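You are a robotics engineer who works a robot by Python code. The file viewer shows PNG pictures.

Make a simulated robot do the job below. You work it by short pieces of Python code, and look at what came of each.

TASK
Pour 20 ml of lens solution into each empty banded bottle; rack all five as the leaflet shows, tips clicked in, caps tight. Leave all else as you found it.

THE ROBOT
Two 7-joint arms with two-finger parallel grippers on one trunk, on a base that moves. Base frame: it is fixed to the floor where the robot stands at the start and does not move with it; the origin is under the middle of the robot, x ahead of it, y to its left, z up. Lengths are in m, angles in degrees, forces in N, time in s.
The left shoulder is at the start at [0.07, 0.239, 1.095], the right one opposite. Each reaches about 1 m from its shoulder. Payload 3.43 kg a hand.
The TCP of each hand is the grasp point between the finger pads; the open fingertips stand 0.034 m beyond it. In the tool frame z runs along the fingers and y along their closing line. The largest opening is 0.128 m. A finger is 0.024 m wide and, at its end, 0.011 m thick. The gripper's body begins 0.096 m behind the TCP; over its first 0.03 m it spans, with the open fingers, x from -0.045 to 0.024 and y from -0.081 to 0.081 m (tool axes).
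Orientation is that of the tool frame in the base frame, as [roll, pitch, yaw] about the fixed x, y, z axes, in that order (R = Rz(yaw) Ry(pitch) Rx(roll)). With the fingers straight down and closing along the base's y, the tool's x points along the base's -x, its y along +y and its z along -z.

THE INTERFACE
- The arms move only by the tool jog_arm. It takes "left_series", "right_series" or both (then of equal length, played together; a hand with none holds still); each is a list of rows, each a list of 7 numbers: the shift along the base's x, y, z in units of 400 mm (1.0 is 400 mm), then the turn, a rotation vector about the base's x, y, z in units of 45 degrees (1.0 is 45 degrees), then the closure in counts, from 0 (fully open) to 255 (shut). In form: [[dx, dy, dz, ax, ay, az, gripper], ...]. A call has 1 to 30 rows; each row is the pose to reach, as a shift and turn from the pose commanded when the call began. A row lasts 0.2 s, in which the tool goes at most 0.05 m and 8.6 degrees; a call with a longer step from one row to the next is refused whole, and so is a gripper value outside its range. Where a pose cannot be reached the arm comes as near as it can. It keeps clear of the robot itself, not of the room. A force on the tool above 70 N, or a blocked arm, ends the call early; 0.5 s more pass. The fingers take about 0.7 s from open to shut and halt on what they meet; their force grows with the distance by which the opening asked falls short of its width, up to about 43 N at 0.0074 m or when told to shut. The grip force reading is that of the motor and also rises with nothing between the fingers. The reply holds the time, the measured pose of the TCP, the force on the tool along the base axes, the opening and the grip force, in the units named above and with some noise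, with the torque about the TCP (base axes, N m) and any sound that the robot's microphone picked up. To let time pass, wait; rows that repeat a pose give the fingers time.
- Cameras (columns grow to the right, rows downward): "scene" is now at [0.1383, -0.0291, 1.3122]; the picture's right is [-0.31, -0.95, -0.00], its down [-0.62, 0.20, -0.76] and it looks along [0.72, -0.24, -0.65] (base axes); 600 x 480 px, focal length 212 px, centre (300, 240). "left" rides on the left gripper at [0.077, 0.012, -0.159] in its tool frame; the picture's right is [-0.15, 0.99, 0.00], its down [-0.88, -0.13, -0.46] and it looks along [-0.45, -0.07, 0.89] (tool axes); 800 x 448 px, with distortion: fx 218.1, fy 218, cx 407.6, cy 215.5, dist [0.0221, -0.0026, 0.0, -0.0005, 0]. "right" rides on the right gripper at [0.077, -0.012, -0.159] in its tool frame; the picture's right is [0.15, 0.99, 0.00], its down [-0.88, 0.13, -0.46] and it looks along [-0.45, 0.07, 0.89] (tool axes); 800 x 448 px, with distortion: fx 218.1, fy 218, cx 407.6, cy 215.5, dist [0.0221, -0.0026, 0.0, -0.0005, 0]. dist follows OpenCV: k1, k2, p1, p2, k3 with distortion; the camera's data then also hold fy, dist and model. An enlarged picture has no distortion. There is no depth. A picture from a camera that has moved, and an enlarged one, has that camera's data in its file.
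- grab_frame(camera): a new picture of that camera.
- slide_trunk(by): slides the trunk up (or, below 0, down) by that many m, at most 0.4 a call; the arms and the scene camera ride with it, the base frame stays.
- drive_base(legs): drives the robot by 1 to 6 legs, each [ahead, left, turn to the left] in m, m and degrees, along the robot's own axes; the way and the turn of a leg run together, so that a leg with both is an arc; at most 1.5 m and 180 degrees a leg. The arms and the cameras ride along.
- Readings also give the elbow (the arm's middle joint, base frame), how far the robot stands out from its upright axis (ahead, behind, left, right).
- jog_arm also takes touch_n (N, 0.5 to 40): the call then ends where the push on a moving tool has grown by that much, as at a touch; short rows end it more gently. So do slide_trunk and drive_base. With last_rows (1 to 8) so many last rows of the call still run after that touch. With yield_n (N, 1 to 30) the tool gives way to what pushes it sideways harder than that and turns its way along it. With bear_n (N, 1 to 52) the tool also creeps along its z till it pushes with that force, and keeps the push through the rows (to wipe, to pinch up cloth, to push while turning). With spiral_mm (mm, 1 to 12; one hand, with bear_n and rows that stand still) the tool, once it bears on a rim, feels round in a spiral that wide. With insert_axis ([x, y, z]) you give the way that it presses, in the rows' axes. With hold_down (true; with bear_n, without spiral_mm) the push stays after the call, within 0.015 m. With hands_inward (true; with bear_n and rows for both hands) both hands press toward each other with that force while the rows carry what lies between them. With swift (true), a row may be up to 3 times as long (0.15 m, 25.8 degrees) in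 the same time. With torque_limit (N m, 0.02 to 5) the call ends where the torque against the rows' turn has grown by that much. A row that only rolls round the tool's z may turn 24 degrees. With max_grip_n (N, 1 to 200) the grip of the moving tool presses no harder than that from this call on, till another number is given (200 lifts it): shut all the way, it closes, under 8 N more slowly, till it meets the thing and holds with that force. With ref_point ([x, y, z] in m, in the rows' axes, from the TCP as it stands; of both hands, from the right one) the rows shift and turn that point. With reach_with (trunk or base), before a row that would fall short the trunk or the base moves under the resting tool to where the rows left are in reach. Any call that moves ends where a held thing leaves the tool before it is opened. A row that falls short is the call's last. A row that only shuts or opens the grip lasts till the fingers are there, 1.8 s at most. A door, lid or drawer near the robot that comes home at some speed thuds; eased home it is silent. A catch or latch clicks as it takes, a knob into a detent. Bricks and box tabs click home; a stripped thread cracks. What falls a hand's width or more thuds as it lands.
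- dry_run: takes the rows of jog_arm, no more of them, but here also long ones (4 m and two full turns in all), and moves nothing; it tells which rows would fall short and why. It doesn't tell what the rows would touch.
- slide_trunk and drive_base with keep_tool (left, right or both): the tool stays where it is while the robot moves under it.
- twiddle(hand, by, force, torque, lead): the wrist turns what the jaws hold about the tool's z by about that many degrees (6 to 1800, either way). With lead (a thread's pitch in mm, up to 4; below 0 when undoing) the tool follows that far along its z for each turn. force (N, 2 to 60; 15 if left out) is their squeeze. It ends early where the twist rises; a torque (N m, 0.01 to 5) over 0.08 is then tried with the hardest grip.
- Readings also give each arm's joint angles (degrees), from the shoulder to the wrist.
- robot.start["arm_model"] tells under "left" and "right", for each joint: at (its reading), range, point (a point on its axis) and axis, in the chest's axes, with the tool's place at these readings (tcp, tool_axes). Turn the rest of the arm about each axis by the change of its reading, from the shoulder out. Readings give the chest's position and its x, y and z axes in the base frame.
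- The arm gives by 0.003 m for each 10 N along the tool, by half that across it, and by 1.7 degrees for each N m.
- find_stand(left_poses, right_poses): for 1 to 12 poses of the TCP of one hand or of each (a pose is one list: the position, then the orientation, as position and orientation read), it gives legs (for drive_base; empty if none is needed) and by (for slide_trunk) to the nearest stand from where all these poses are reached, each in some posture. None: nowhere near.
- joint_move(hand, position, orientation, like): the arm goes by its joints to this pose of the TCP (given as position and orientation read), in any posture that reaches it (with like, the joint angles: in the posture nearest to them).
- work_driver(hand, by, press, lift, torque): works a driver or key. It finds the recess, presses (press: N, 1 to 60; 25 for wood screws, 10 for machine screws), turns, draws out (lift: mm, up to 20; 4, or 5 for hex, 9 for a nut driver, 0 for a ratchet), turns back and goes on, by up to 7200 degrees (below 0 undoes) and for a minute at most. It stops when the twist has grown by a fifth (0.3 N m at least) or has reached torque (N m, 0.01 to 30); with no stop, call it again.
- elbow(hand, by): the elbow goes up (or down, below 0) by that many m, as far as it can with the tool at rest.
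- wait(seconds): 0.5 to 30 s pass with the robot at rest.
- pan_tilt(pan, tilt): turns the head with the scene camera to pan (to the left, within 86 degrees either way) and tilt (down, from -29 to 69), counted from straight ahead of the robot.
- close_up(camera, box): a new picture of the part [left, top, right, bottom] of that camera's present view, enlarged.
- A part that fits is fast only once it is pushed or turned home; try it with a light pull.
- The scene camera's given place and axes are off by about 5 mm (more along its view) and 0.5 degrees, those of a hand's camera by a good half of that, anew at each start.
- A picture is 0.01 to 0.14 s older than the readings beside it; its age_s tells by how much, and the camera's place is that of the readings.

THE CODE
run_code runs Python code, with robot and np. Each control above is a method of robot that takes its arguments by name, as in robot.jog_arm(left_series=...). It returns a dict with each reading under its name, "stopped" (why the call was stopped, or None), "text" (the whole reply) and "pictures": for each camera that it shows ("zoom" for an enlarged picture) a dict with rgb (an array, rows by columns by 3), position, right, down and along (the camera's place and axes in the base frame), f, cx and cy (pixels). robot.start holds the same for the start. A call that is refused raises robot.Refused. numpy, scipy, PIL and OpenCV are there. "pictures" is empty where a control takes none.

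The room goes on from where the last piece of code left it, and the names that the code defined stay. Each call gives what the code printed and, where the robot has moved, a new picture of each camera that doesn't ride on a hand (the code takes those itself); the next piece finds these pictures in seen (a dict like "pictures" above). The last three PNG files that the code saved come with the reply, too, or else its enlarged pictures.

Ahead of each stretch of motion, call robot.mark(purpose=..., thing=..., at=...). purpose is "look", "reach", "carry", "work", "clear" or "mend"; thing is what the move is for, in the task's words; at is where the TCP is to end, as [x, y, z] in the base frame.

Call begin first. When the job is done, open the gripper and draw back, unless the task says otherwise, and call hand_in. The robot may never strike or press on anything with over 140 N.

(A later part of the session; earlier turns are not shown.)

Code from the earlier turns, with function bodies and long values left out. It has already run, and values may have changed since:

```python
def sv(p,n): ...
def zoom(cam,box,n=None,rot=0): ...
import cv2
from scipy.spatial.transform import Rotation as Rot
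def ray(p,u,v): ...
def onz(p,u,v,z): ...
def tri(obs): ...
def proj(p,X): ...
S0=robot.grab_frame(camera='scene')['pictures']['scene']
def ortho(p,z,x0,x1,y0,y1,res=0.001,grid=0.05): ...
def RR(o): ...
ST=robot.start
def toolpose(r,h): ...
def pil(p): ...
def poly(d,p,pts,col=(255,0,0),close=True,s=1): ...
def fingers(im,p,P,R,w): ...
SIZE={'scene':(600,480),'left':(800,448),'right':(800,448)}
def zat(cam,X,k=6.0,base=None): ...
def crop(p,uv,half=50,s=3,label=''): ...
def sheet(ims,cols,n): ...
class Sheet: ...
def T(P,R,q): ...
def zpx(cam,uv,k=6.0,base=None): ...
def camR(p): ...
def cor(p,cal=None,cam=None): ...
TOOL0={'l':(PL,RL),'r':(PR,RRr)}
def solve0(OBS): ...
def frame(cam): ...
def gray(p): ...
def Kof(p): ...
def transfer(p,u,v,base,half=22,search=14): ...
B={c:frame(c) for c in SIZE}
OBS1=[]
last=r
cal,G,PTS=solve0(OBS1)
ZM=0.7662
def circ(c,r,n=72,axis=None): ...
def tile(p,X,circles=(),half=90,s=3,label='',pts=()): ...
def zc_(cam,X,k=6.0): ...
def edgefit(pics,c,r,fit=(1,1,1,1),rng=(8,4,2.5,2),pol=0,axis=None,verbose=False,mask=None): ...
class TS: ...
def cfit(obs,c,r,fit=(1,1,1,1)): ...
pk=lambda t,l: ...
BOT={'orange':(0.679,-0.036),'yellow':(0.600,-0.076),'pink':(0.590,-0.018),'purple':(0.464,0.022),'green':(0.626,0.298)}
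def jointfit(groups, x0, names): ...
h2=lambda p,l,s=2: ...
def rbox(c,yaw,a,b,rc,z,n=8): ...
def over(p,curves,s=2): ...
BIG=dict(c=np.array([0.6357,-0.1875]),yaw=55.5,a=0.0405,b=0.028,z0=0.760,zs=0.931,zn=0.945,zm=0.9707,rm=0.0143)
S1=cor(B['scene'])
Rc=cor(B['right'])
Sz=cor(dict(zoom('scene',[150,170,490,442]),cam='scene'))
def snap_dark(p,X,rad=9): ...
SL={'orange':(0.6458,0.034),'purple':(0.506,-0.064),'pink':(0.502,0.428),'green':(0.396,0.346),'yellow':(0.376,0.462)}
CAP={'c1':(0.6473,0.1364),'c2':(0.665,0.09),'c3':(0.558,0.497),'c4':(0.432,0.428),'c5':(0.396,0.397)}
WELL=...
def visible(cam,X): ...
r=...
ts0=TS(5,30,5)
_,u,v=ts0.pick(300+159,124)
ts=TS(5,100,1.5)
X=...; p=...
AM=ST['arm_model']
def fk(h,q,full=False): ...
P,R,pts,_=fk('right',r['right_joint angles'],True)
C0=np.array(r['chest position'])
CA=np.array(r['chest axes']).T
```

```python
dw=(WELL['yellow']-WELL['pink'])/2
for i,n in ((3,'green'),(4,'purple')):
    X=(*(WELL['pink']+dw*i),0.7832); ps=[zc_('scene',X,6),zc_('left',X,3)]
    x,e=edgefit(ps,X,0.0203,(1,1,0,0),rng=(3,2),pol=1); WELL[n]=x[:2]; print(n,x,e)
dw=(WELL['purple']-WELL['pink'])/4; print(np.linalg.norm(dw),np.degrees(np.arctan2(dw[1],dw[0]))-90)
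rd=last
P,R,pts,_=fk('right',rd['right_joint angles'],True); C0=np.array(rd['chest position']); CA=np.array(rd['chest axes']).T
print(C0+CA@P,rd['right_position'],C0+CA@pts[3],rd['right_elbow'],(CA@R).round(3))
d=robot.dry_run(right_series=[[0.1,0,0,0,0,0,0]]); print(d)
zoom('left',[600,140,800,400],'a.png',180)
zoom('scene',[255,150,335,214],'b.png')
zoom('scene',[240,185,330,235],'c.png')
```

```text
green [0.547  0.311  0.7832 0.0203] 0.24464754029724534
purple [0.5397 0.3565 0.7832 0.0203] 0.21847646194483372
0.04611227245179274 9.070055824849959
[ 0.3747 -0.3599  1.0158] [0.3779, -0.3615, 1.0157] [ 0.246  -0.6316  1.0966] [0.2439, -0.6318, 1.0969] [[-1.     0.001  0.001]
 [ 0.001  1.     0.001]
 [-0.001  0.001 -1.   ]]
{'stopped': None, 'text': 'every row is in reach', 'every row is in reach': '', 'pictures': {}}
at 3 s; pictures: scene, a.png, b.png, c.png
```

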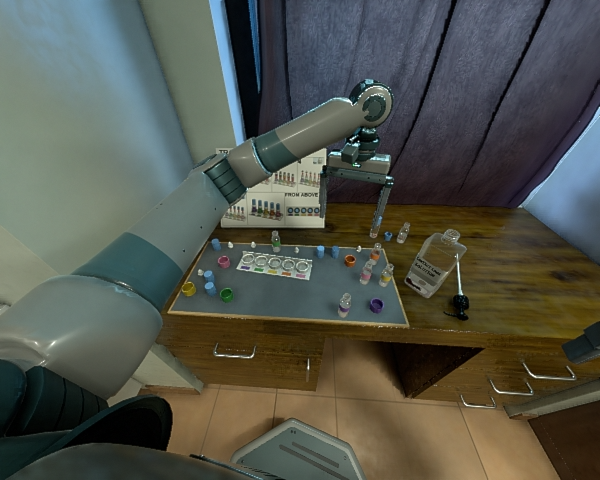

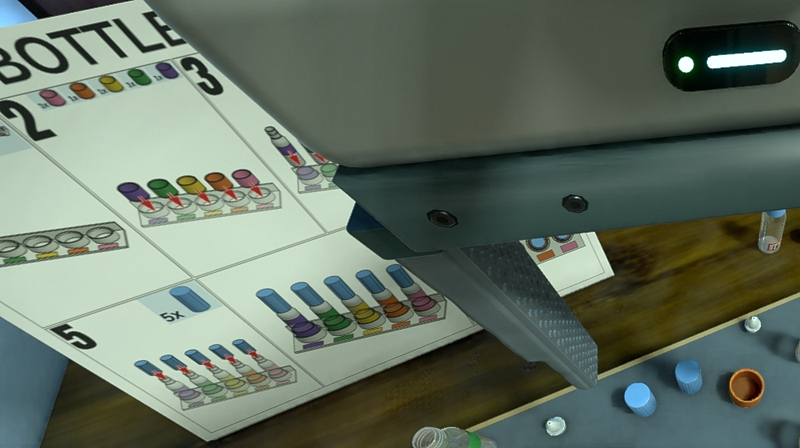

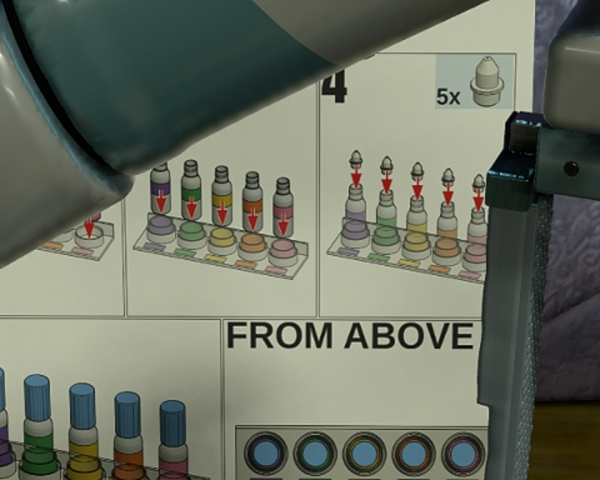

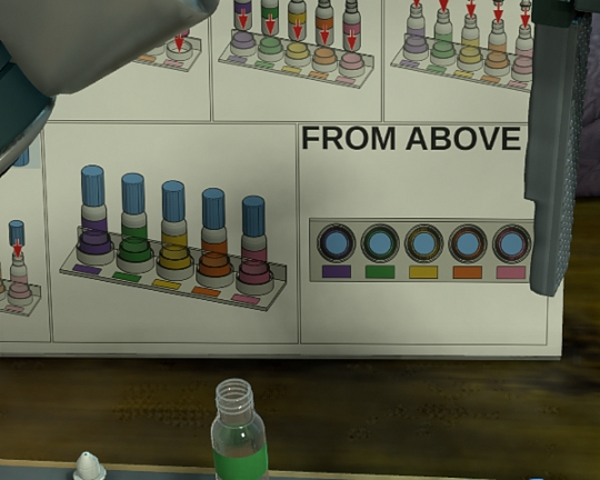

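```python
def Rz(a): return Rot.from_euler('z',a,degrees=True).as_matrix()
def Rdown(al): return RR([180,0,al])
def Rside(az,pitch):
    "tool z along azimuth az, pitched down by pitch; camera (tool x) on top"
    a,p=np.radians(az),np.radians(pitch); d=np.array([np.cos(a),np.sin(a),0])
    z=d*np.cos(p)-np.array([0,0,1])*np.sin(p); x=d*np.sin(p)+np.array([0,0,1])*np.cos(p)
    return np.c_[x,np.cross(z,x),z]
def ik(h,P,R,q0,stand,iters=120,pref=None):
    bx,by,hd,dz=stand; CA=Rz(hd); C0=np.array([bx,by,1.0935+dz])+CA@[0.006,-0.0015,0]
    Pc=CA.T@(P-C0); Rc_=CA.T@R; q=np.array(q0,float); lo,hi=np.array(AM[h]['range']).T
    for it in range(iters):
        p,Rr,pts,ax=fk(h,q,True); e=np.r_[Pc-p,0.3*Rot.from_matrix(Rc_@Rr.T).as_rotvec()]
        J=np.r_[np.cross(ax,p-pts).T,0.3*ax.T]
        free=np.ones(7)
        for k in range(3):
            Jf=J*free; Ji=Jf.T@np.linalg.inv(Jf@Jf.T+1e-4*np.eye(6)); g=-0.15*((q-(lo+hi)/2)/((hi-lo)/2))**5*(it<iters-15)
            dq=Ji@e+(np.eye(7)-Ji@Jf)@(g*free); dq*=min(1,0.2/max(np.abs(dq).max(),1e-9)); qn=q+np.degrees(dq)
            bad=((qn<lo)|(qn>hi))&(free>0)
            if not bad.any(): break
            free[bad]=0
        q=np.clip(qn,lo,hi)
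    p,Rr,pts,ax=fk(h,q,True); err=np.linalg.norm(np.r_[Pc-p,0.3*Rot.from_matrix(Rc_@Rr.T).as_rotvec()])
    return q,err,C0+CA@pts[3]
qR=np.array(last['right_joint angles']); qL=np.array(last['left_joint angles'])
def pourpose(n,az,tilt,h=0.006):
    R=Rside(az,tilt); lip=np.array([*BOT[n],0.849+h]); return lip-R@[0.0907,0,0.0143],R
tests=[('grasp',np.array([*BIG['c'],0.88]),Rside(55.5,0)),('or0',np.array([0.66,-0.14,0.95]),Rside(80,45)),('or',*pourpose('orange',90,100)),('gr0',np.array([0.63,0.18,0.95]),Rside(90,60)),('gr',*pourpose('green',90,100))]
for n,xy,al in (('slY',SL['yellow'],99),('c3',CAP['c3'],99),('c3b',CAP['c3'],189),('wellPu',WELL['purple'],99),('wellPk',WELL['pink'],99),('wellPk',WELL['pink'],279),('slPu',SL['purple'],99),('tipa',PTS['tip_a'][:2],99)):
    tests.append((n,np.array([*xy,0.82]),Rdown(al)))
tests.append(('wellhi',np.array([*WELL['purple'],0.96]),Rdown(99)))
for stand in ((-0.04,0.13,26,0),(-0.04,0.13,26,0.1),(-0.03,0.17,20,0.05)):
    print('stand',stand); q=qR
    for n,P,R in tests:
        q,e,el=ik('right',P,R,q,stand,60); print('  ',n,q.round(0),round(e,4),el.round(2))
    q=qL
    for n,P,R in (('park',np.array([0.3,0.36,1.0]),Rside(5,45)),('holdPu',np.array([*WELL['purple'],0.815]),Rside(9,22)),('holdPk',np.array([*WELL['pink'],0.815]),Rside(9,22))):
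        q,e,el=ik('left',P,R,q,stand,60); print('  L',n,q.round(0),round(e,4),el.round(2))
```

```text
stand (-0.04, 0.13, 26, 0)
   grasp [  66.  102. -109.  101.   46.   50. -152.] 0.0 [ 0.27 -0.46  1.11]
   or0 [ 23.  99. -30.  97. -41.  59. -66.] 0.0 [ 0.32 -0.43  1.15]
   or [ 90.  72. -87. 100. -95. 101. -37.] 0.0 [ 0.45 -0.34  1.1 ]
   gr0 [ 88.  57. -79. 106. -80.  71. -16.] 0.0 [ 0.51 -0.25  1.1 ]
   gr [ 102.   34. -106.   93.  -81.   90.   -7.] 0.0 [ 0.55 -0.08  1.17]
   slY [  94.    1. -101.   94.  -86.   79.   19.] 0.0 [0.5  0.15 1.12]
   c3 [ 91.   0. -99.  60. -85.  83. -13.] 0.0 [0.5  0.16 1.1 ]
   c3b [  90.    0.  -98.   60.  -85.   83. -103.] 0.0 [0.5  0.16 1.09]
   wellPu [  93.   20. -101.   92.  -87.   80.   -1.] 0.0 [0.55 0.02 1.11]
   wellPk [ 92.  45. -99. 110. -91.  82.  -7.] 0.0 [ 0.55 -0.16  1.1 ]
   wellPk [ 118.   33. -137.  120.  -92.   53. -168.] 0.055 [ 0.53 -0.1   1.25]
   slPu [ 91.  81. -99. 132. -95.  84. -21.] 0.0 [ 0.4  -0.38  1.09]
   tipa [ 89.  58. -95.  90. -90.  84. -41.] 0.0 [ 0.51 -0.25  1.09]
   wellhi [ 107.   20. -100.   90.  -74.   86.   -4.] 0.0 [0.54 0.02 1.21]
  L park [  14.  -23.  -36.  138.  -34. -105.  170.] 0.182 [0.11 0.26 0.73]
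  L holdPu [  5. -23. -21. 119. -15. -63. 171.] 0.0 [0.06 0.25 0.71]
  L holdPk [  0. -23. -35. 113. -17. -53. 171.] 0.0861 [0.03 0.22 0.71]
stand (-0.04, 0.13, 26, 0.1)
   grasp [  34.   90.  -93.   91.   57.   63. -164.] 0.0 [ 0.33 -0.43  1.17]
   or0 [ 22.  95. -39.  96. -42.  50. -74.] 0.0 [ 0.33 -0.43  1.22]
   or [  70.   71.  -77.   99. -103.   94.  -36.] 0.0 [ 0.45 -0.34  1.14]
   gr0 [ 72.  57. -72. 107. -89.  67. -18.] 0.0 [ 0.51 -0.25  1.13]
   gr [  91.   34. -103.   92.  -91.   87.   -5.] 0.0 [ 0.56 -0.08  1.19]
   slY [  82.    1. -102.   91.  -98.   78.   19.] 0.0 [0.5  0.15 1.13]
   c3 [ 81.  -1. -98.  55. -93.  79. -15.] 0.0 [0.49 0.17 1.12]
   c3b [  81.   -1.  -98.   55.  -93.   79. -105.] 0.0 [0.49 0.17 1.12]
   wellPu [  82.   19. -100.   89.  -97.   78.   -2.] 0.0 [0.55 0.03 1.13]
   wellPk [  79.   44.  -97.  107. -102.   78.   -8.] 0.0 [ 0.54 -0.15  1.13]
   wellPk [ 110.   27. -146.  113.  -97.   42. -168.] 0.0351 [ 0.55 -0.05  1.3 ]
   slPu [  74.   78.  -98.  128. -107.   74.  -20.] 0.0 [ 0.42 -0.37  1.16]
   tipa [ 77.  56. -91.  86. -97.  77. -42.] 0.0 [ 0.51 -0.24  1.13]
   wellhi [  96.   20. -100.   92.  -84.   82.   -2.] 0.0 [0.55 0.02 1.24]
  L park [  11.  -20.  -34.  141.  -28. -114.  172.] 0.1109 [0.09 0.28 0.81]
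  L holdPu [ -2. -23. -16. 110. -11. -46. 167.] 0.0 [0.01 0.23 0.8 ]
  L holdPk [ -5. -23. -29. 102. -11. -36. 167.] 0.0819 [-0.01  0.21  0.8 ]
stand (-0.03, 0.17, 20, 0.05)
   grasp [  40.   92.  -88.   92.   46.   57. -152.] 0.0 [ 0.28 -0.43  1.13]
   or0 [ 44.  87. -46.  92. -52.  65. -65.] 0.0 [ 0.31 -0.41  1.13]
   or [ 86.  67. -89.  97. -98.  95. -40.] 0.0 [ 0.43 -0.32  1.13]
   gr0 [ 83.  54. -79. 106. -82.  68. -20.] 0.0 [ 0.49 -0.24  1.12]
   gr [  97.   31. -105.   94.  -86.   88.   -8.] 0.0 [ 0.54 -0.08  1.18]
   slY [  88.   -1. -102.   97.  -93.   78.   20.] 0.0 [0.51 0.16 1.13]
   c3 [ 86.  -3. -99.  62. -89.  80. -13.] 0.0 [0.5  0.17 1.11]
   c3b [  86.   -3.  -99.   62.  -90.   81. -104.] 0.0 [0.5  0.17 1.11]
   wellPu [  88.   17. -101.   93.  -93.   79.   -2.] 0.0 [0.54 0.03 1.12]
   wellPk [ 86.  41. -99. 109. -96.  80. -10.] 0.0 [ 0.53 -0.16  1.12]
   wellPk [ 113.   28. -140.  117.  -95.   48. -171.] 0.0452 [ 0.53 -0.07  1.27]
   slPu [  83.   76.  -99.  129. -101.   79.  -25.] 0.0 [ 0.38 -0.37  1.12]
   tipa [ 84.  53. -94.  87. -93.  81. -45.] 0.0 [ 0.5  -0.24  1.11]
   wellhi [ 102.   17. -100.   94.  -78.   83.   -4.] 0.0 [0.54 0.02 1.23]
  L park [   4.  -23.  -45.  142.  -48. -105.  169.] 0.1551 [0.06 0.26 0.76]
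  L holdPu [ -3. -23. -17. 120. -15. -54. 169.] 0.0137 [0.03 0.26 0.75]
  L holdPk [ -6. -23. -30. 111. -16. -44. 169.] 0.0986 [0.01 0.25 0.75]
at 3 s; pictures: none, as the robot has not moved
```

```python
S0c=cor(S0,cam='scene')
NU=np.array([0.9617,0.2742,0]); NV=np.array([-0.2742,0.9617,0])
uvz=lambda P:np.array([P@NU,P@NV,P[2]])
for uv in [(459,362),(398,315),(520,325)]: print('S0 floor',uv,uvz(onz(S0c,*uv,0)))
for uv in [(294,163),(262,76)]: print('R floor',uv,uvz(onz(Rc,*uv,0)))
print('top corner',[ (uvz(t[0]),t[1]) for t in [tri([(S0c,463,219),(Rc,122,252)])]])
print('wall corner',uvz(onz(S1,110+360/4,300+380/4,0)),uvz(onz(S1,110+375/4,300+335/4,0)),uvz(onz(Rc,603,121,0)))
def wallclear(P):
    u,v,_=uvz(P); du=max(0.41-u,0); dv=max(0.50-v,0); return np.hypot(du,dv)
def worst(stand,W,side=1):
    bx,by,hd,dz=stand; S=np.array([bx,by,1.095+dz])+Rz(hd)@[0.07,0.239*side,0]
    d=np.linalg.norm(W-S); a,b=0.43,0.338
    if d>a+b: return d,None,None
    x=(a*a+d*d-b*b)/(2*d); rr=np.sqrt(a*a-x*x); e=(W-S)/d; l=np.cross([0,0,1],e); l/=np.linalg.norm(l)
    E=S+e*x+l*rr*side
    return round(d,3),round(wallclear(E)-0.08,3),round(min(wallclear(E+(W-E)*t) for t in np.linspace(0,1,20))-0.055,3)
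for uvh in ((0,-0.11,10),(0,-0.15,10),(0.0,-0.13,15),(0.02,-0.16,15),(0,-0.08,15)):
    p=NU*uvh[0]+NV*uvh[1]; stand=(p[0],p[1],uvh[2]+15.9,0.03); print(uvh,np.round(stand,3))
    for n,xy in (('slY',SL['yellow']),('slPk',SL['pink']),('c3',CAP['c3']),('c4',CAP['c4']),('tip_d',PTS['tip_d'][:2]),('tip_e',PTS['tip_e'][:2]),('tip_a',PTS['tip_a'][:2]),('orange',BOT['orange'])):
        print('   ',n,*worst(stand,np.array([*xy,1.07])),end=';')
    print(); q=qR
    for n,P,R in tests[:5]+[('holdPk',np.array([*WELL['pink'],0.815]),Rside(9,30)@Rz(180)),('holdPu',np.array([*WELL['purple'],0.815]),Rside(9,30)@Rz(180)),('holdPu up',np.array([*WELL['purple'],0.815]),Rside(9,25))]:
        q,e,el=ik('right',P,R,q if 'hold' not in n else qR,stand,60); print('     R',n,q.round(0),round(e,4),uvz(el).round(2))
```

```text
S0 floor (459, 362) [ 0.005  -1.0821  0.    ]
S0 floor (398, 315) [ 0.3831 -1.0466  0.    ]
S0 floor (520, 325) [-0.109  -1.6372  0.    ]
R floor (294, 163) [ 0.3925 -1.0706  0.    ]
R floor (262, 76) [ 0.0017 -1.0687  0.    ]
top corner [(array([ 0.3035, -0.8138,  0.9315]), [0.013142393616827196, 0.013142393616826982])]
wall corner [0.3836 0.5133 0.    ] [0.4322 0.5138 0.    ] [0.3904 0.5036 0.    ]
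(0, -0.11, 10) [ 0.03  -0.106 25.9    0.03 ]
    slY 0.506 0.123 0.036;    slPk 0.589 0.024 0.034;    c3 0.673 0.02 0.039;    c4 0.527 0.068 0.039;    tip_d 0.674 0.031 0.056;    tip_e 0.563 0.071 0.021;    tip_a 0.74 0.371 0.396;    orange 0.711 0.363 0.388;
     R grasp [ 115.  100. -147.  126.   51.   18. -164.] 0.0756 [ 0.15 -0.76  1.08]
     R or0 [-31. 127.   5. 123. -11.  12. -74.] 0.0 [ 0.33 -0.64  1.33]
     R or [-58. 144.  40. 106. -72.  66. -10.] 0.0 [ 0.47 -0.51  1.29]
     R gr0 [-62. 144.  57. 111. -75.  32.   3.] 0.0856 [ 0.48 -0.5   1.28]
     R gr [-62. 144.  59. 112. -75.  56.   4.] 0.2246 [ 0.48 -0.5   1.28]
     R holdPk [  96.   -6. -129.  109. -138.   98.  -35.] 0.0 [ 0.52 -0.19  1.15]
     R holdPu [  86.  -23. -119.   72. -138.   93.  -56.] 0.0 [ 0.46 -0.08  1.09]
     R holdPu up [ 112.  -18. -147.  111. -150.   69. -164.] 0.2242 [ 0.46 -0.12  1.25]
(0, -0.15, 10) [ 0.041 -0.144 25.9    0.03 ]
    slY 0.523 0.142 0.052;    slPk 0.6 0.051 0.06;    c3 0.685 0.05 0.068;    c4 0.54 0.091 0.06;    tip_d 0.683 0.061 0.085;    tip_e 0.578 0.089 0.042;    tip_a 0.723 0.363 0.388;    orange 0.691 0.359 0.384;
     R grasp [ 105.   90. -142.  124.   60.   25. -169.] 0.0952 [ 0.21 -0.79  1.1 ]
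     R or0 [ 131.   65. -143.  129.   83.  -24. -169.] 0.0231 [ 0.34 -0.72  1.23]
     R or [  97.   43. -101.  111.   89.  -93. -169.] 0.0514 [ 0.49 -0.58  1.16]
     R gr0 [ 100.   23. -100.   95.   93.  -54. -170.] 0.0116 [ 0.53 -0.44  1.19]
     R gr [  85.    2.  -82.   69.   81. -103. -170.] 0.0568 [ 0.53 -0.28  1.09]
     R holdPk [  95.  -10. -127.  103. -136.   97.  -38.] 0.0 [ 0.51 -0.2   1.14]
     R holdPu [  72.  -21.  -99.   67. -162.   98.  -73.] 0.0142 [ 0.44 -0.13  1.  ]
     R holdPu up [ 113.  -19. -147.  107. -153.   63. -162.] 0.2465 [ 0.46 -0.15  1.26]
(0.0, -0.13, 15) [ 0.036 -0.125 30.9    0.03 ]
    slY 0.533 0.136 0.047;    slPk 0.615 0.049 0.059;    c3 0.699 0.053 0.071;    c4 0.553 0.086 0.056;    tip_d 0.699 0.066 0.091;    tip_e 0.589 0.085 0.038;    tip_a 0.752 0.399 0.424;    orange 0.721 0.379 0.404;
     R grasp [ 109.  107. -140.  129.   51.   15. -165.] 0.0771 [ 0.15 -0.77  1.07]
     R or0 [ -24.  129.   -6.  126.   21.    9. -106.] 0.0 [ 0.35 -0.63  1.36]
     R or [-55. 141.  36. 110. -72.  65.  -7.] 0.0 [ 0.48 -0.51  1.3 ]
     R gr0 [-64. 145.  59. 108. -78.  36.   8.] 0.0496 [ 0.51 -0.47  1.27]
     R gr [-64. 145.  60. 109. -75.  60.   6.] 0.1925 [ 0.51 -0.47  1.27]
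     R holdPk [  97.   -4. -130.  110. -135.   99.  -32.] 0.0 [ 0.53 -0.18  1.15]
     R holdPu [  87.  -20. -120.   73. -136.   93.  -54.] 0.0 [ 0.47 -0.08  1.09]
     R holdPu up [ 112.  -16. -143.  110. -138.   73. -168.] 0.2153 [ 0.47 -0.11  1.25]
(0.02, -0.16, 15) [ 0.063 -0.148 30.9    0.03 ]
    slY 0.528 0.146 0.055;    slPk 0.604 0.058 0.066;    c3 0.69 0.059 0.075;    c4 0.545 0.096 0.065;    tip_d 0.687 0.069 0.093;    tip_e 0.583 0.094 0.047;    tip_a 0.722 0.364 0.389;    orange 0.689 0.36 0.385;
     R grasp [ 111.  108. -143.  133.   55.   13. -172.] 0.0864 [ 0.17 -0.8   1.06]
     R or0 [ 135.   76. -144.  134.   80.  -32. -167.] 0.0184 [ 0.36 -0.74  1.19]
     R or [  97.   49. -100.  114.   92.  -94. -172.] 0.0178 [ 0.52 -0.59  1.16]
     R gr0 [  92.   29.  -88.  102.   85.  -63. -165.] 0.0 [ 0.57 -0.45  1.14]
     R gr [  93.    6.  -96.   70.   95.  -95. -171.] 0.0276 [ 0.57 -0.28  1.14]
     R holdPk [  96.   -9. -129.  107. -132.  100.  -32.] 0.0 [ 0.53 -0.18  1.15]
     R holdPu [  83.  -23. -116.   67. -140.   96.  -58.] 0.0 [ 0.47 -0.09  1.07]
     R holdPu up [ 110.  -18. -146.  110. -147.   72. -165.] 0.2285 [ 0.49 -0.13  1.24]
(0, -0.08, 15) [ 0.022 -0.077 30.9    0.03 ]
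    slY 0.514 0.112 0.027;    slPk 0.604 0.018 0.028;    c3 0.687 0.017 0.036;    c4 0.54 0.06 0.03;    tip_d 0.689 0.031 0.056;    tip_e 0.573 0.064 0.013;    tip_a 0.7730481784754376 None None;    orange 0.745 0.393 0.418;
     R grasp [ 113.  111. -145.  127.   50.   17. -168.] 0.0415 [ 0.13 -0.72  1.05]
     R or0 [-17. 124. -14. 123.   0.  15. -90.] 0.0 [ 0.32 -0.61  1.34]
     R or [-51. 137.  30. 111. -73.  64. -12.] 0.0 [ 0.46 -0.5   1.31]
     R gr0 [-58. 144.  49. 110. -71.  31.   1.] 0.0348 [ 0.5  -0.44  1.3 ]
     R gr [-63. 144.  58. 108. -74.  62.   4.] 0.161 [ 0.51 -0.43  1.27]
     R holdPk [  98.    1. -133.  117. -138.  100.  -29.] 0.0 [ 0.54 -0.17  1.16]
     R holdPu [  90.  -15. -123.   84. -135.   95.  -48.] 0.0 [ 0.49 -0.06  1.11]
     R holdPu up [ 109.  -16. -147.  113. -143.   79. -170.] 0.1775 [ 0.48 -0.06  1.23]
at 3 s; pictures: none, as the robot has not moved
```

```python
def slerp(R0,R1,t): return Rot.from_rotvec(Rot.from_matrix(R1@R0.T).as_rotvec()*t).as_matrix()@R0
def track(h,q,way,stand,n=6,show=True):
    for (n0,P0,R0),(n1,P1,R1) in zip(way[:-1],way[1:]):
        emax=0
        for t in np.linspace(0,1,n+1)[1:]:
            q,e,el=ik(h,P0+(P1-P0)*t,slerp(R0,R1,t),q,stand,20); emax=max(emax,e)
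        if show: print('    ',h,n1,q.round(0),round(emax,4),'elbow uvz',uvz(el).round(2))
    return q
PR,RRr=toolpose(last,'right'); PL,RL=toolpose(last,'left')
gP=np.array([*BIG['c'],0.88]); gR=Rside(55.5,0)
pw=[('start',PR,RRr),('mid',np.array([0.47,-0.36,0.98]),Rside(90,70)),('pre',gP-gR[:,2]*0.1+[0,0,0.01],Rside(55.5,10)),('grasp',gP,gR),('lift',gP+[0,0,0.07],gR),('or0',np.array([0.66,-0.15,0.93]),Rside(80,60)),('or',*pourpose('orange',85,100)),('gr0',np.array([0.63,0.18,0.95]),Rside(85,70)),('gr',*pourpose('green',85,100))]
for stand in ((0,0,0,0),(-0.02,0.07,16,0),(-0.04,0.13,26,0)):
    print(stand); track('right',qR,pw,stand)
for stand in ((-0.04,0.13,26,0.1),(-0.05,0.12,22,0.1)):
    print(stand); q=qL
    for n,P,R in (('holdPu',np.array([*WELL['purple'],0.815]),Rside(9,30)@Rz(180)),('holdPk',np.array([*WELL['pink'],0.815]),Rside(9,30)@Rz(180)),('back',np.array([0.46,0.26,0.87]),Rside(9,30)@Rz(180)),('park',np.array([0.2,0.5,0.88]),Rside(26,55)@Rz(180))):
        q,e,el=ik('left',P,R,q,stand,80); print('  L',n,q.round(0),round(e,4),uvz(el).round(2))
```

```text
(0, 0, 0, 0)
     right mid [ 96.  75. -79. 118. -66.  90. -44.] 0.0 elbow uvz [ 0.03 -0.68  1.12]
     right pre [ 43.  76. -62. 116. -14.  16. -97.] 0.0 elbow uvz [-0.01 -0.67  1.01]
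     right grasp [ 36.  58. -52. 109. -20.  13. -98.] 0.0 elbow uvz [ 0.07 -0.63  0.91]
     right lift [ 47.  62. -59. 114. -25.   9. -85.] 0.0 elbow uvz [ 0.07 -0.65  0.96]
     right or0 [ 105.   42. -108.   95.  -62.   56.  -36.] 0.0 elbow uvz [ 0.25 -0.59  1.18]
     right or [ 103.   20. -108.   83.  -80.   87.  -25.] 0.0 elbow uvz [ 0.36 -0.47  1.18]
     right gr0 [ 99.   1. -92.  74. -76.  71. -12.] 0.0 elbow uvz [ 0.42 -0.34  1.16]
     right gr [  98.  -22. -102.   46.  -77.   94.  -19.] 0.0 elbow uvz [ 0.42 -0.17  1.14]
(-0.02, 0.07, 16, 0)
     right mid [ 49. 110. -45. 114. -58.  82. -66.] 0.0 elbow uvz [-0.01 -0.58  1.19]
     right pre [  86.  103. -114.  112.   16.   32. -125.] 0.0 elbow uvz [ 0.   -0.59  1.09]
     right grasp [  68.   88. -104.  109.   51.   36. -159.] 0.0 elbow uvz [ 0.11 -0.59  1.07]
     right lift [  61.   93.  -87.  114.   44.   29. -147.] 0.0 elbow uvz [ 0.08 -0.6   1.09]
     right or0 [ 75.  71. -65. 101. -75.  77. -35.] 0.0 elbow uvz [ 0.24 -0.56  1.07]
     right or [ 95.  52. -94.  97. -91.  99. -24.] 0.0 elbow uvz [ 0.36 -0.48  1.12]
     right gr0 [ 97.  32. -89.  95. -81.  74.  -5.] 0.0 elbow uvz [ 0.45 -0.36  1.14]
     right gr [ 101.   12. -104.   79.  -78.   90.   -4.] 0.0 elbow uvz [ 0.49 -0.22  1.17]
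(-0.04, 0.13, 26, 0)
     right mid [ 55. 125. -63. 104. -52.  80. -84.] 0.0 elbow uvz [ 0.   -0.48  1.23]
     right pre [ 100.  120. -119.  101.   -4.   46. -107.] 0.0 elbow uvz [-0.01 -0.5   1.05]
     right grasp [ 117.  113. -139.  101.   12.   39. -124.] 0.0 elbow uvz [ 0.06 -0.51  1.01]
     right lift [ 101.  112. -119.  106.   15.   36. -120.] 0.0 elbow uvz [ 0.06 -0.51  1.05]
     right or0 [ 53.  91. -47.  98. -67.  75. -48.] 0.0 elbow uvz [ 0.21 -0.5   1.1 ]
     right or [ 76.  71. -68. 101. -98. 108. -32.] 0.0 elbow uvz [ 0.34 -0.45  1.07]
     right gr0 [ 91.  53. -80. 105. -84.  81.  -6.] 0.0 elbow uvz [ 0.45 -0.35  1.11]
     right gr [ 100.   34. -102.   94.  -82.   93.   -1.] 0.0 elbow uvz [ 0.51 -0.23  1.15]
(-0.04, 0.13, 26, 0.1)
  L holdPu [ 43.  18. -77. 110.  -8. -76.  69.] 0.0 [0.3  0.53 0.89]
  L holdPk [ 34.  -7. -75.  95. -20. -81.  62.] 0.0 [0.28 0.35 0.85]
  L back [ 18.   1. -60. 124. -25. -88.  39.] 0.0 [0.18 0.39 0.79]
  L park [   9.  -20.    7.  136.  -23. -115.  -22.] 0.1392 [0.15 0.26 0.8 ]
(-0.05, 0.12, 22, 0.1)
  L holdPu [ 43.  22. -76. 112.  -8. -76.  70.] 0.0 [0.3  0.54 0.9 ]
  L holdPk [ 35.  -3. -72.  97. -20. -81.  62.] 0.0 [0.29 0.35 0.85]
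  L back [ 17.   3. -56. 126. -24. -88.  39.] 0.0 [0.18 0.39 0.79]
  L park [  12.  -22.   19.  137.  -22. -115.  -30.] 0.1342 [0.16 0.23 0.81]
at 3 s; pictures: none, as the robot has not moved
```

```python
CMD={'left':[np.array([0.6201,0.0639,0.9914]),RR([179.9,-0.1,-179.9])],'right':[np.array([0.3777,-0.3616,1.0158]),RR([179.9,-0.2,180])]}
GRIP={'left':0.0,'right':0.0}
def cnt(w): return float(np.clip(255*(1-w/0.128),0,255))
def dense(way,blend=0.04):
    "way: [(P,R,grip counts)], corners rounded"
    def lerp(a,b,t): return (a[0]+(b[0]-a[0])*t,slerp(a[1],b[1],t),a[2]+(b[2]-a[2])*t)
    def L(a,b): return max(np.linalg.norm(b[0]-a[0]),np.degrees(Rot.from_matrix(b[1]@a[1].T).magnitude())*0.05/8.6,1e-6)
    out=[way[0]]; cur=way[0]
    for i in range(1,len(way)):
        if i<len(way)-1:
            l0,l1=L(way[i-1],way[i]),L(way[i],way[i+1]); b=way[i][3] if len(way[i])>3 else blend
            A=lerp(way[i-1],way[i],1-min(0.5,b/l0)); C=lerp(way[i],way[i+1],min(0.5,b/l1))
            out+=[lerp(cur,A,t) for t in np.linspace(0,1,25)[1:]]
            out+=[lerp(lerp(A,way[i],t),lerp(way[i],C,t),t) for t in np.linspace(0,1,17)[1:]]; cur=C
        else: out+=[lerp(cur,way[i],t) for t in np.linspace(0,1,25)[1:]]
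    s=np.r_[0,np.cumsum([L(a,b) for a,b in zip(out[:-1],out[1:])])]
    def at(x):
        i=min(max(np.searchsorted(s,x),1),len(s)-1); return lerp(out[i-1],out[i],np.clip((x-s[i-1])/(s[i]-s[i-1]),0,1))
    return s[-1],at
def ease(n,ramp=3):
    w=np.array([min(1,(i+0.7)/ramp,(n-i-0.3)/ramp) for i in range(n)]); return np.cumsum(w)/w.sum(),w.max()/w.sum()
def plan(h,way,step=0.04,n=None,blend=0.04):
    w=[(CMD[h][0],CMD[h][1],GRIP[h])]
    for q in way:
        P=w[-1][0] if q[0] is None else np.array(q[0],float); R=w[-1][1] if q[1] is None else q[1]
        g=w[-1][2] if len(q)<3 or q[2] is None else q[2]; w.append((P,R,g)+tuple(q[3:]))
    Ln,at=dense(w,blend)
    if n is None:
        n=1
        while ease(n)[1]*Ln>step: n+=1
    return [at(Ln*f) for f in ease(n)[0]]
def rows(h,poses):
    P0,R0=CMD[h]
    return [[*map(float,(P-P0)/0.4),*map(float,np.degrees(Rot.from_matrix(R@R0.T).as_rotvec())/45),float(np.clip(g,0,255))] for P,R,g in poses]
LOG=[]
def brief(r,hs):
    s='t %.1f'%r['t']+(' STOP: %s'%r['stopped'] if r['stopped'] else '')
    for h in hs:
        P,R=toolpose(r,h); e=np.degrees(Rot.from_matrix(R@CMD[h][1].T).as_rotvec())
        s+='\n %s P %s dP(mm) %s dR %s F %s T %s w %.4f gf %.1f q %s elbow uvz %s'%(h,P,((P-CMD[h][0])*1000).round(1),e.round(1),r.get(h+'_mean force',r[h+'_wrist_force']),r[h+'_torque'],r[h+'_gripper_width'],r[h+'_grasp_force'],np.round(r[h+'_joint angles']).astype(int).tolist(),uvz(np.array(r[h+'_elbow'])).round(2))
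    known=set(ST.keys())|{'left_mean force','right_mean force'}
    for k in r:
        if k not in known: s+='\n  * %s: %s'%(k,r[k])
    print(s)
def run(poses,quiet=False,**kw):
    "poses: {hand: list of (P,R,grip)}"
    global last
    r=robot.jog_arm(**{h+'_series':rows(h,p) for h,p in poses.items()},**kw); last=r
    for h,p in poses.items():
        GRIP[h]=p[-1][2]
        CMD[h]=[p[-1][0].copy(),p[-1][1].copy()] if not r['stopped'] else list(toolpose(r,h))
    LOG.append(({h:(CMD[h][0].copy(),CMD[h][1].copy()) for h in CMD},{k:v for k,v in r.items() if k!='pictures'}))
    if not quiet: brief(r,poses.keys())
    return r
def dry(poses): print(robot.dry_run(**{h+'_series':rows(h,p) for h,p in poses.items()})['text'])
def both(wl,wr,step=0.04):
    n=max(len(plan('left',wl,step)),len(plan('right',wr,step)))
    return {'left':plan('left',wl,n=n),'right':plan('right',wr,n=n)}
def go(h,way,step=0.04,n=None,blend=0.04,**kw): return run({h:plan(h,way,step,n,blend)},**kw)
gP=np.array([*BIG['c'],0.88]); gR=Rside(55.5,5)
pre=gP-gR[:,2]*0.105
wr=[((0.50,-0.36,0.96),slerp(CMD['right'][1],gR,0.7),cnt(0.1),0.12),(pre,gR,cnt(0.09))]
wl=[((0.70,0.42,1.04),Rdown(185),cnt(0.07))]
ps=both(wl,wr,0.044); print(len(ps['left'])); dry(ps)
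q=qR
for P,R,g in ps['right'][::2]+ps['right'][-1:]:
    q,e,el=ik('right',P,R,q,(0,0,0,0),18); print(P.round(3),R[:,2].round(2),q.round(0),round(e,4),el.round(2))
```

```text
22
every row is in reach
[ 0.38  -0.362  1.015] [-0.01  0.02 -1.  ] [  87.   71.  -55.  134.  -66.  113. -111.] 0.0 [ 0.24 -0.64  1.11]
[ 0.393 -0.361  1.009] [-0.06  0.14 -0.99] [  87.   73.  -59.  129.  -64.  107. -110.] 0.0 [ 0.22 -0.64  1.1 ]
[ 0.411 -0.361  1.001] [-0.11  0.31 -0.94] [  85.   76.  -61.  122.  -61.  100. -108.] 0.0 [ 0.2  -0.65  1.1 ]
[ 0.429 -0.361  0.992] [-0.11  0.48 -0.87] [  82.   78.  -63.  117.  -56.   93. -106.] 0.0 [ 0.19 -0.65  1.09]
[ 0.447 -0.361  0.984] [-0.09  0.63 -0.77] [  78.   80.  -65.  113.  -51.   85. -105.] 0.0 [ 0.17 -0.66  1.09]
[ 0.465 -0.36   0.976] [-0.03  0.75 -0.66] [  74.   82.  -67.  110.  -45.   77. -103.] 0.0 [ 0.16 -0.66  1.08]
[ 0.483 -0.359  0.967] [ 0.06  0.84 -0.53] [  70.   84.  -68.  108.  -38.   68. -102.] 0.0 [ 0.15 -0.66  1.08]
[ 0.504 -0.349  0.953] [ 0.18  0.9  -0.4 ] [  65.   85.  -70.  108.  -29.   57. -102.] 0.0 [ 0.14 -0.66  1.07]
[ 0.528 -0.328  0.934] [ 0.31  0.91 -0.28] [  59.   83.  -72.  110.  -20.   44. -104.] 0.0 [ 0.15 -0.66  1.06]
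[ 0.554 -0.299  0.91 ] [ 0.45  0.88 -0.17] [  52.   80.  -71.  113.   -7.   30. -110.] 0.0 [ 0.16 -0.66  1.04]
[ 0.573 -0.277  0.892] [ 0.55  0.83 -0.1 ] [  43.   76.  -66.  115.    7.   20. -119.] 0.0 [ 0.17 -0.65  1.01]
[ 0.576 -0.274  0.889] [ 0.56  0.82 -0.09] [  40.   75.  -63.  115.    8.   19. -120.] 0.0 [ 0.17 -0.65  1.  ]
at 3 s; pictures: scene
```

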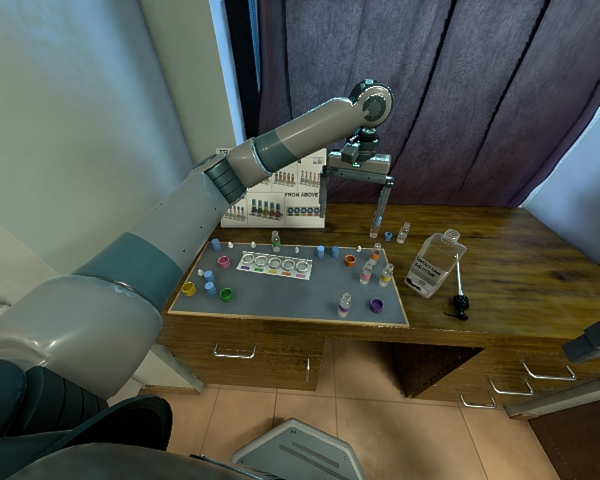

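```python
robot.mark(purpose='reach',thing='lens solution bottle',at=[float(x) for x in gP])
r=run(ps); print(r['chest position'],r['stands out'])
for c in SIZE: B[c]=frame(c)
sv(B['right'],'a.png'); sv(B['left'],'b.png')
zoom('scene',[205,135,335,239],'c.png')
```

```text
t 9.4
 left P [0.6991 0.4234 1.0423] dP(mm) [-0.9  3.4  2.3] dR [-0.2 -0.   0. ] F [0.2, 0.2, -0.4] T [0.0, 0.0, 0.01] w 0.0700 gf 0.0 q [104, 45, -85, 67, 94, -107, 28] elbow uvz [0.51 0.39 1.18]
 right P [ 0.5762 -0.2734  0.889 ] dP(mm) [-0.3  0.3 -0.2] dR [-0.3  0.2  0.3] F [0.0, -1.0, 0.1] T [0.01, 0.01, 0.01] w 0.0903 gf 0.0 q [39, 75, -60, 115, 4, 18, -116] elbow uvz [-0.02 -0.67  1.  ]
  * left joints allow a turn about the tool's z of: [200.0, -140.0]
  * right joints allow a turn about the tool's z of: [340.0, -120.0]
[0.0043, 0.0002, 1.0958] [0.75, 0.299, 0.59, 0.726]
at 9 s; pictures: scene, a.png, b.png, c.png
```

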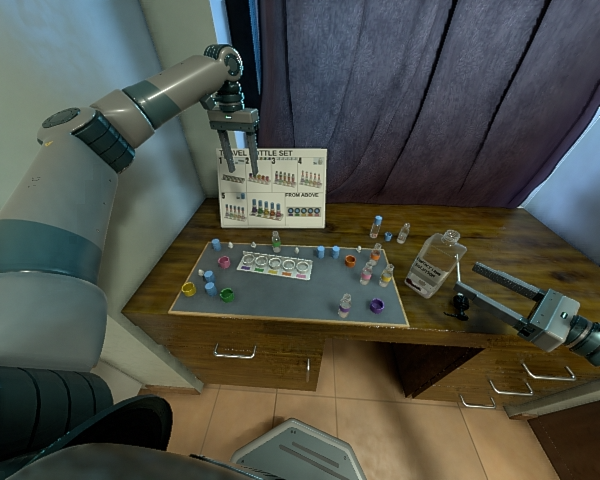

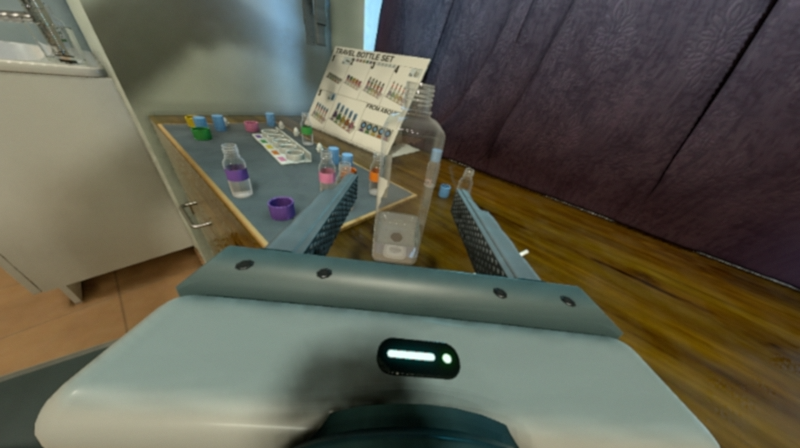

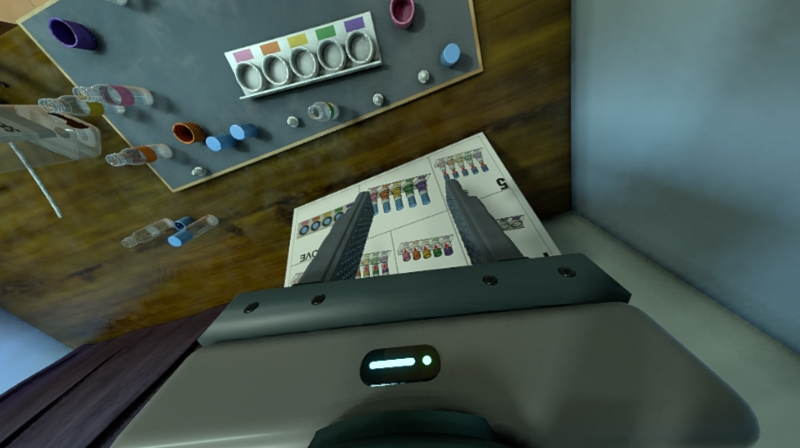

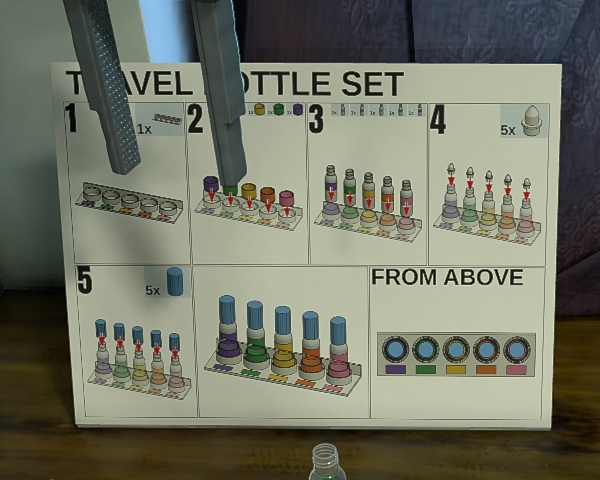

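```python
STN=[]  # (hand, reading P, reading R, camera pos, camera R)
def note_station(h,r=None):
    r=r or last; P,R=toolpose(r,h); p=frame(h); B[h]=p
    STN.append((h,P,R,np.array(p['position']),camR(p))); return p
for h in ('left','right'):
    P,R=TOOL0[h[0]]; o=[x for x in OBS1 if x[0]['cam']==h][0][0]; STN.append((h,P,R,np.array(o['position']),camR(o)))
    note_station(h)
for h,P,R,c,C in STN: print(h,R.T@(c-P),(R.T@C)[:,2],(R.T@C)[:,0])
ts=TS(5,50,3); NM=[]
for cam in ('left','right'):
    for n in ('tip_a','tip_b','tip_c','tip_d','tip_e','matFR','matBR','matBL','matFL','leafR'):
        if visible(cam,PTS[n]):
            p=zat(cam,PTS[n],5,B[cam]); ts.add(cor(p),PTS[n],[],n,[PTS[n]]); NM.append((p,n))
ts.save('a.png')
def bigcurves(c,yaw): return [rbox(c,yaw,BIG['a'],BIG['b'],0.008,z) for z in (0.762,0.793,0.931)]+[((*c,BIG['zm']),BIG['rm'])]
p=zc_('right',(*BIG['c'],0.895),2.2); over(p,bigcurves(BIG['c'],55.5)).save('b.png')
```

```text
left [ 0.0765  0.0112 -0.1594] [-0.4501 -0.0661  0.8905] [-0.1478  0.989  -0.0013]
left [ 0.0789  0.0093 -0.1584] [-0.4514 -0.0699  0.8896] [-0.1477  0.989   0.0028]
right [ 0.0782 -0.0113 -0.1572] [-0.4532  0.0672  0.8889] [0.1473 0.9891 0.0003]
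right [ 0.0784 -0.0132 -0.1589] [-0.4534  0.0662  0.8888] [0.1461 0.9893 0.0009]
at 9 s; pictures: a.png, b.png
```

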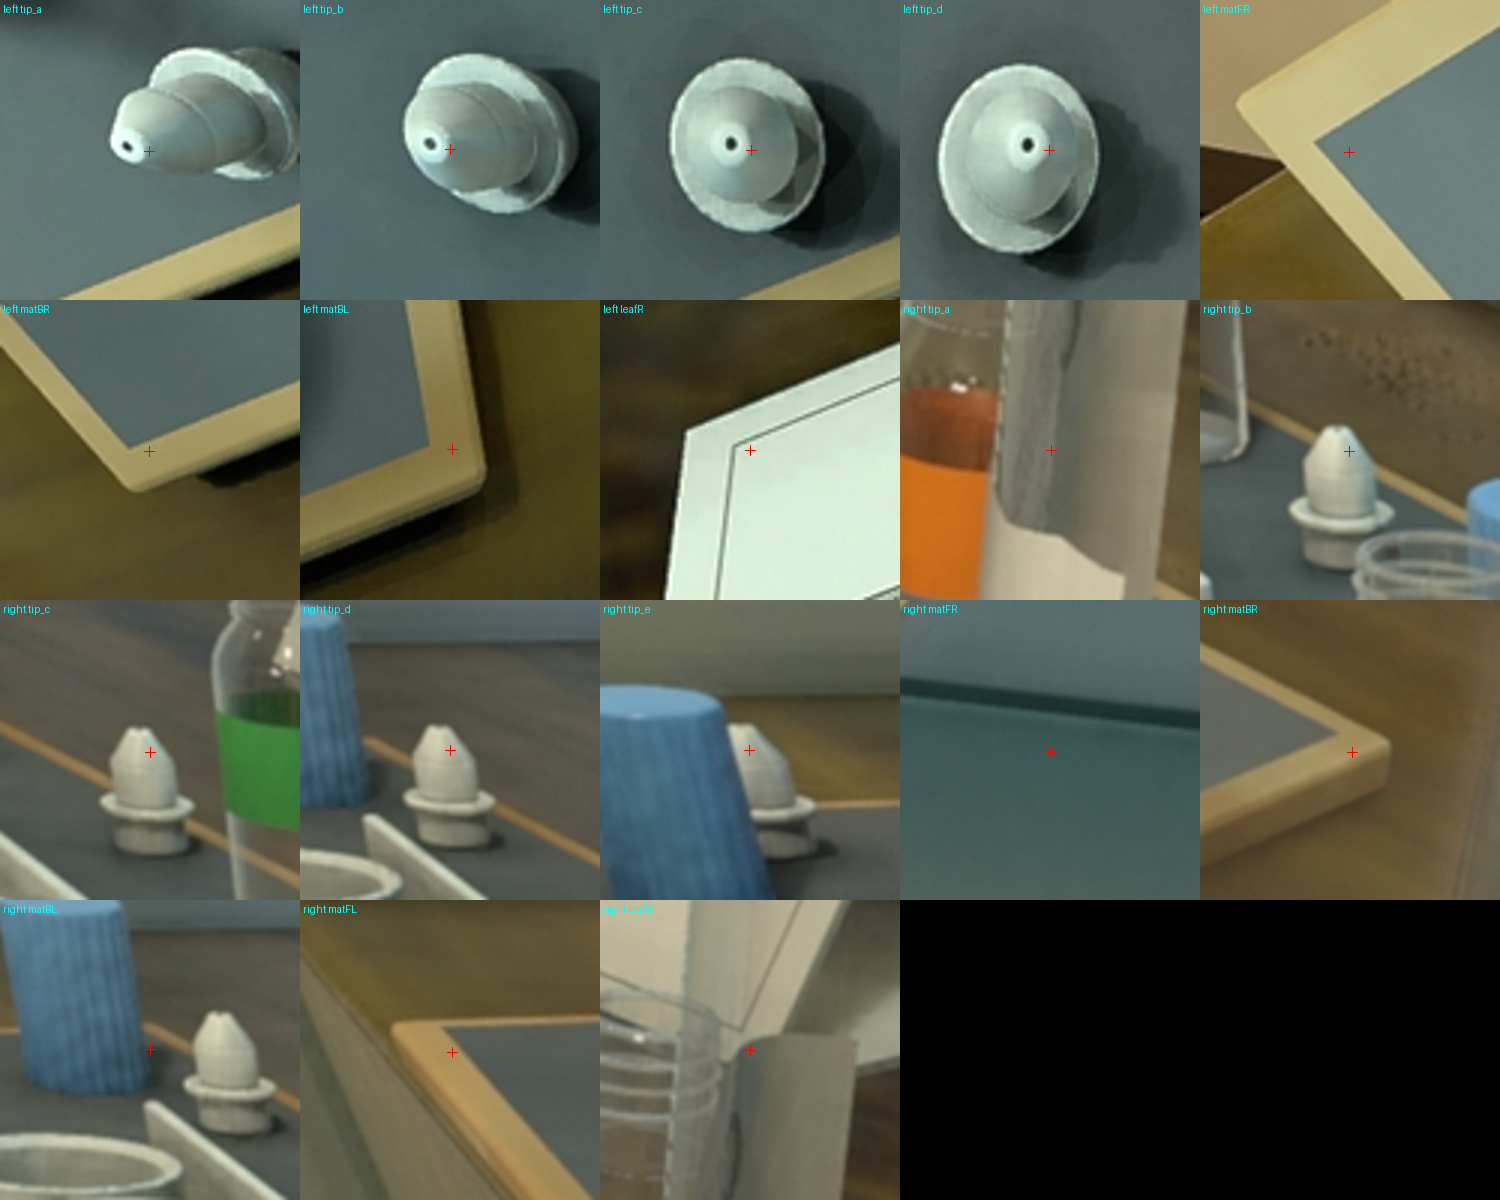

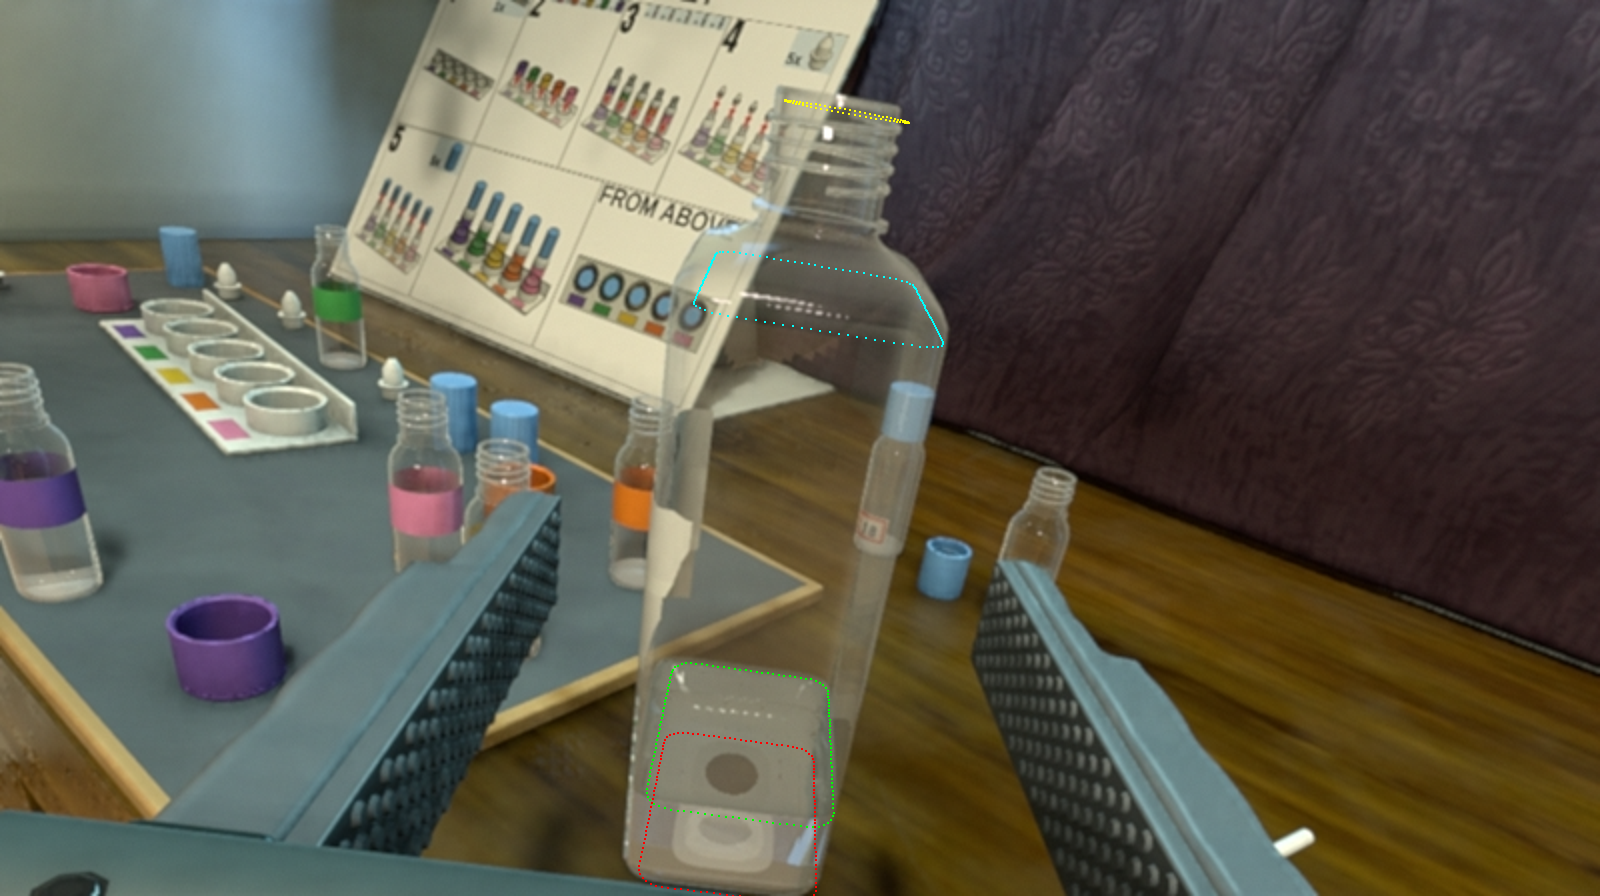

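```python
def nominal(h):
    s=1 if h=='left' else -1
    al=np.array([-0.4518,-0.0675*s,0.8896]); rt=np.array([-0.1472*s,0.9891,0]); al/=np.linalg.norm(al); rt-=al*(al@rt); rt/=np.linalg.norm(rt)
    return np.array([0.0774,0.0116*s,-0.1587]),np.c_[rt,np.cross(al,rt),al]
def fused(h,P,R,c,C):
    t,M=nominal(h); R2=C@M.T; Rf=slerp(R,R2,0.5); return 0.5*(P+(c-R2@t)),Rf
# station table
HS={'L0':('left',*fused(*STN[0])),'L1':('left',*fused(*STN[1])),'R0':('right',*fused(*STN[2])),'R1':('right',*fused(*STN[3]))}
SS={'S0':OBS1[0][0],'S1':ts0.t[0][0],'S2':B['scene']}
OB=[]  # (station, picture intrinsics, u, v, name, sigma)
for p,u,v,n in OBS1:
    st={'scene':'S0','left':'L0','right':'R0'}[p['cam']]
    if len(n)==3 and n[1] in 'sf': OB.append((st,p,u,v,({'l':'L0','r':'R0'}[n[0]],n[1:]),2.0 if n[1]=='f' else 0.6))
    else: OB.append((st,p,u,v,n,0.6))
def addpicks(ts,NM,picks,stmap,sig=0.7):
    w=int(2*ts.half*ts.sc)
    for x,y in picks:
        p,u,v=ts.pick(x,y); i=int(y//w)*ts.cols+int(x//w); OB.append((stmap[p['cam']],p,u,v,NM[i][1],sig))
addpicks(ts,NM,[(126,146),(429,143),(730,143),(1027,144),(1312,141),(129,448),(429,444),(734,446)],{'left':'L1'})
addpicks(ts,NM,[(1338,428),(139,729),(437,727),(1337,733),(440,1025),(742,1030)],{'right':'R1'},1.0)
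ts2=TS(5,30,5); NM2=[]
for n in ('tip_a','tip_b','tip_c','tip_d','tip_e','matFR','matBR','matBL','matFL','leafR'):
    p=zat('scene',PTS[n],6,B['scene']); ts2.add(cor(p),PTS[n],[],n); NM2.append((p,n))
ts2.save('a.png')
ts3=TS(4,60,3); NM3=[]
for key,(P,R) in (('L1',HS['L1'][1:]),('R1',HS['R1'][1:])):
    for k,y in enumerate((-G[2],-G[3],G[3],G[2])):
        X=P+R@[G[0],y,G[1]]; p=zc_('scene',X); ts3.add(p,X,[],key+str(k),[X]); NM3.append((p,(key,'s%d'%(k+1))))
ts3.save('b.png')
```

```text
at 9 s; pictures: a.png, b.png
```

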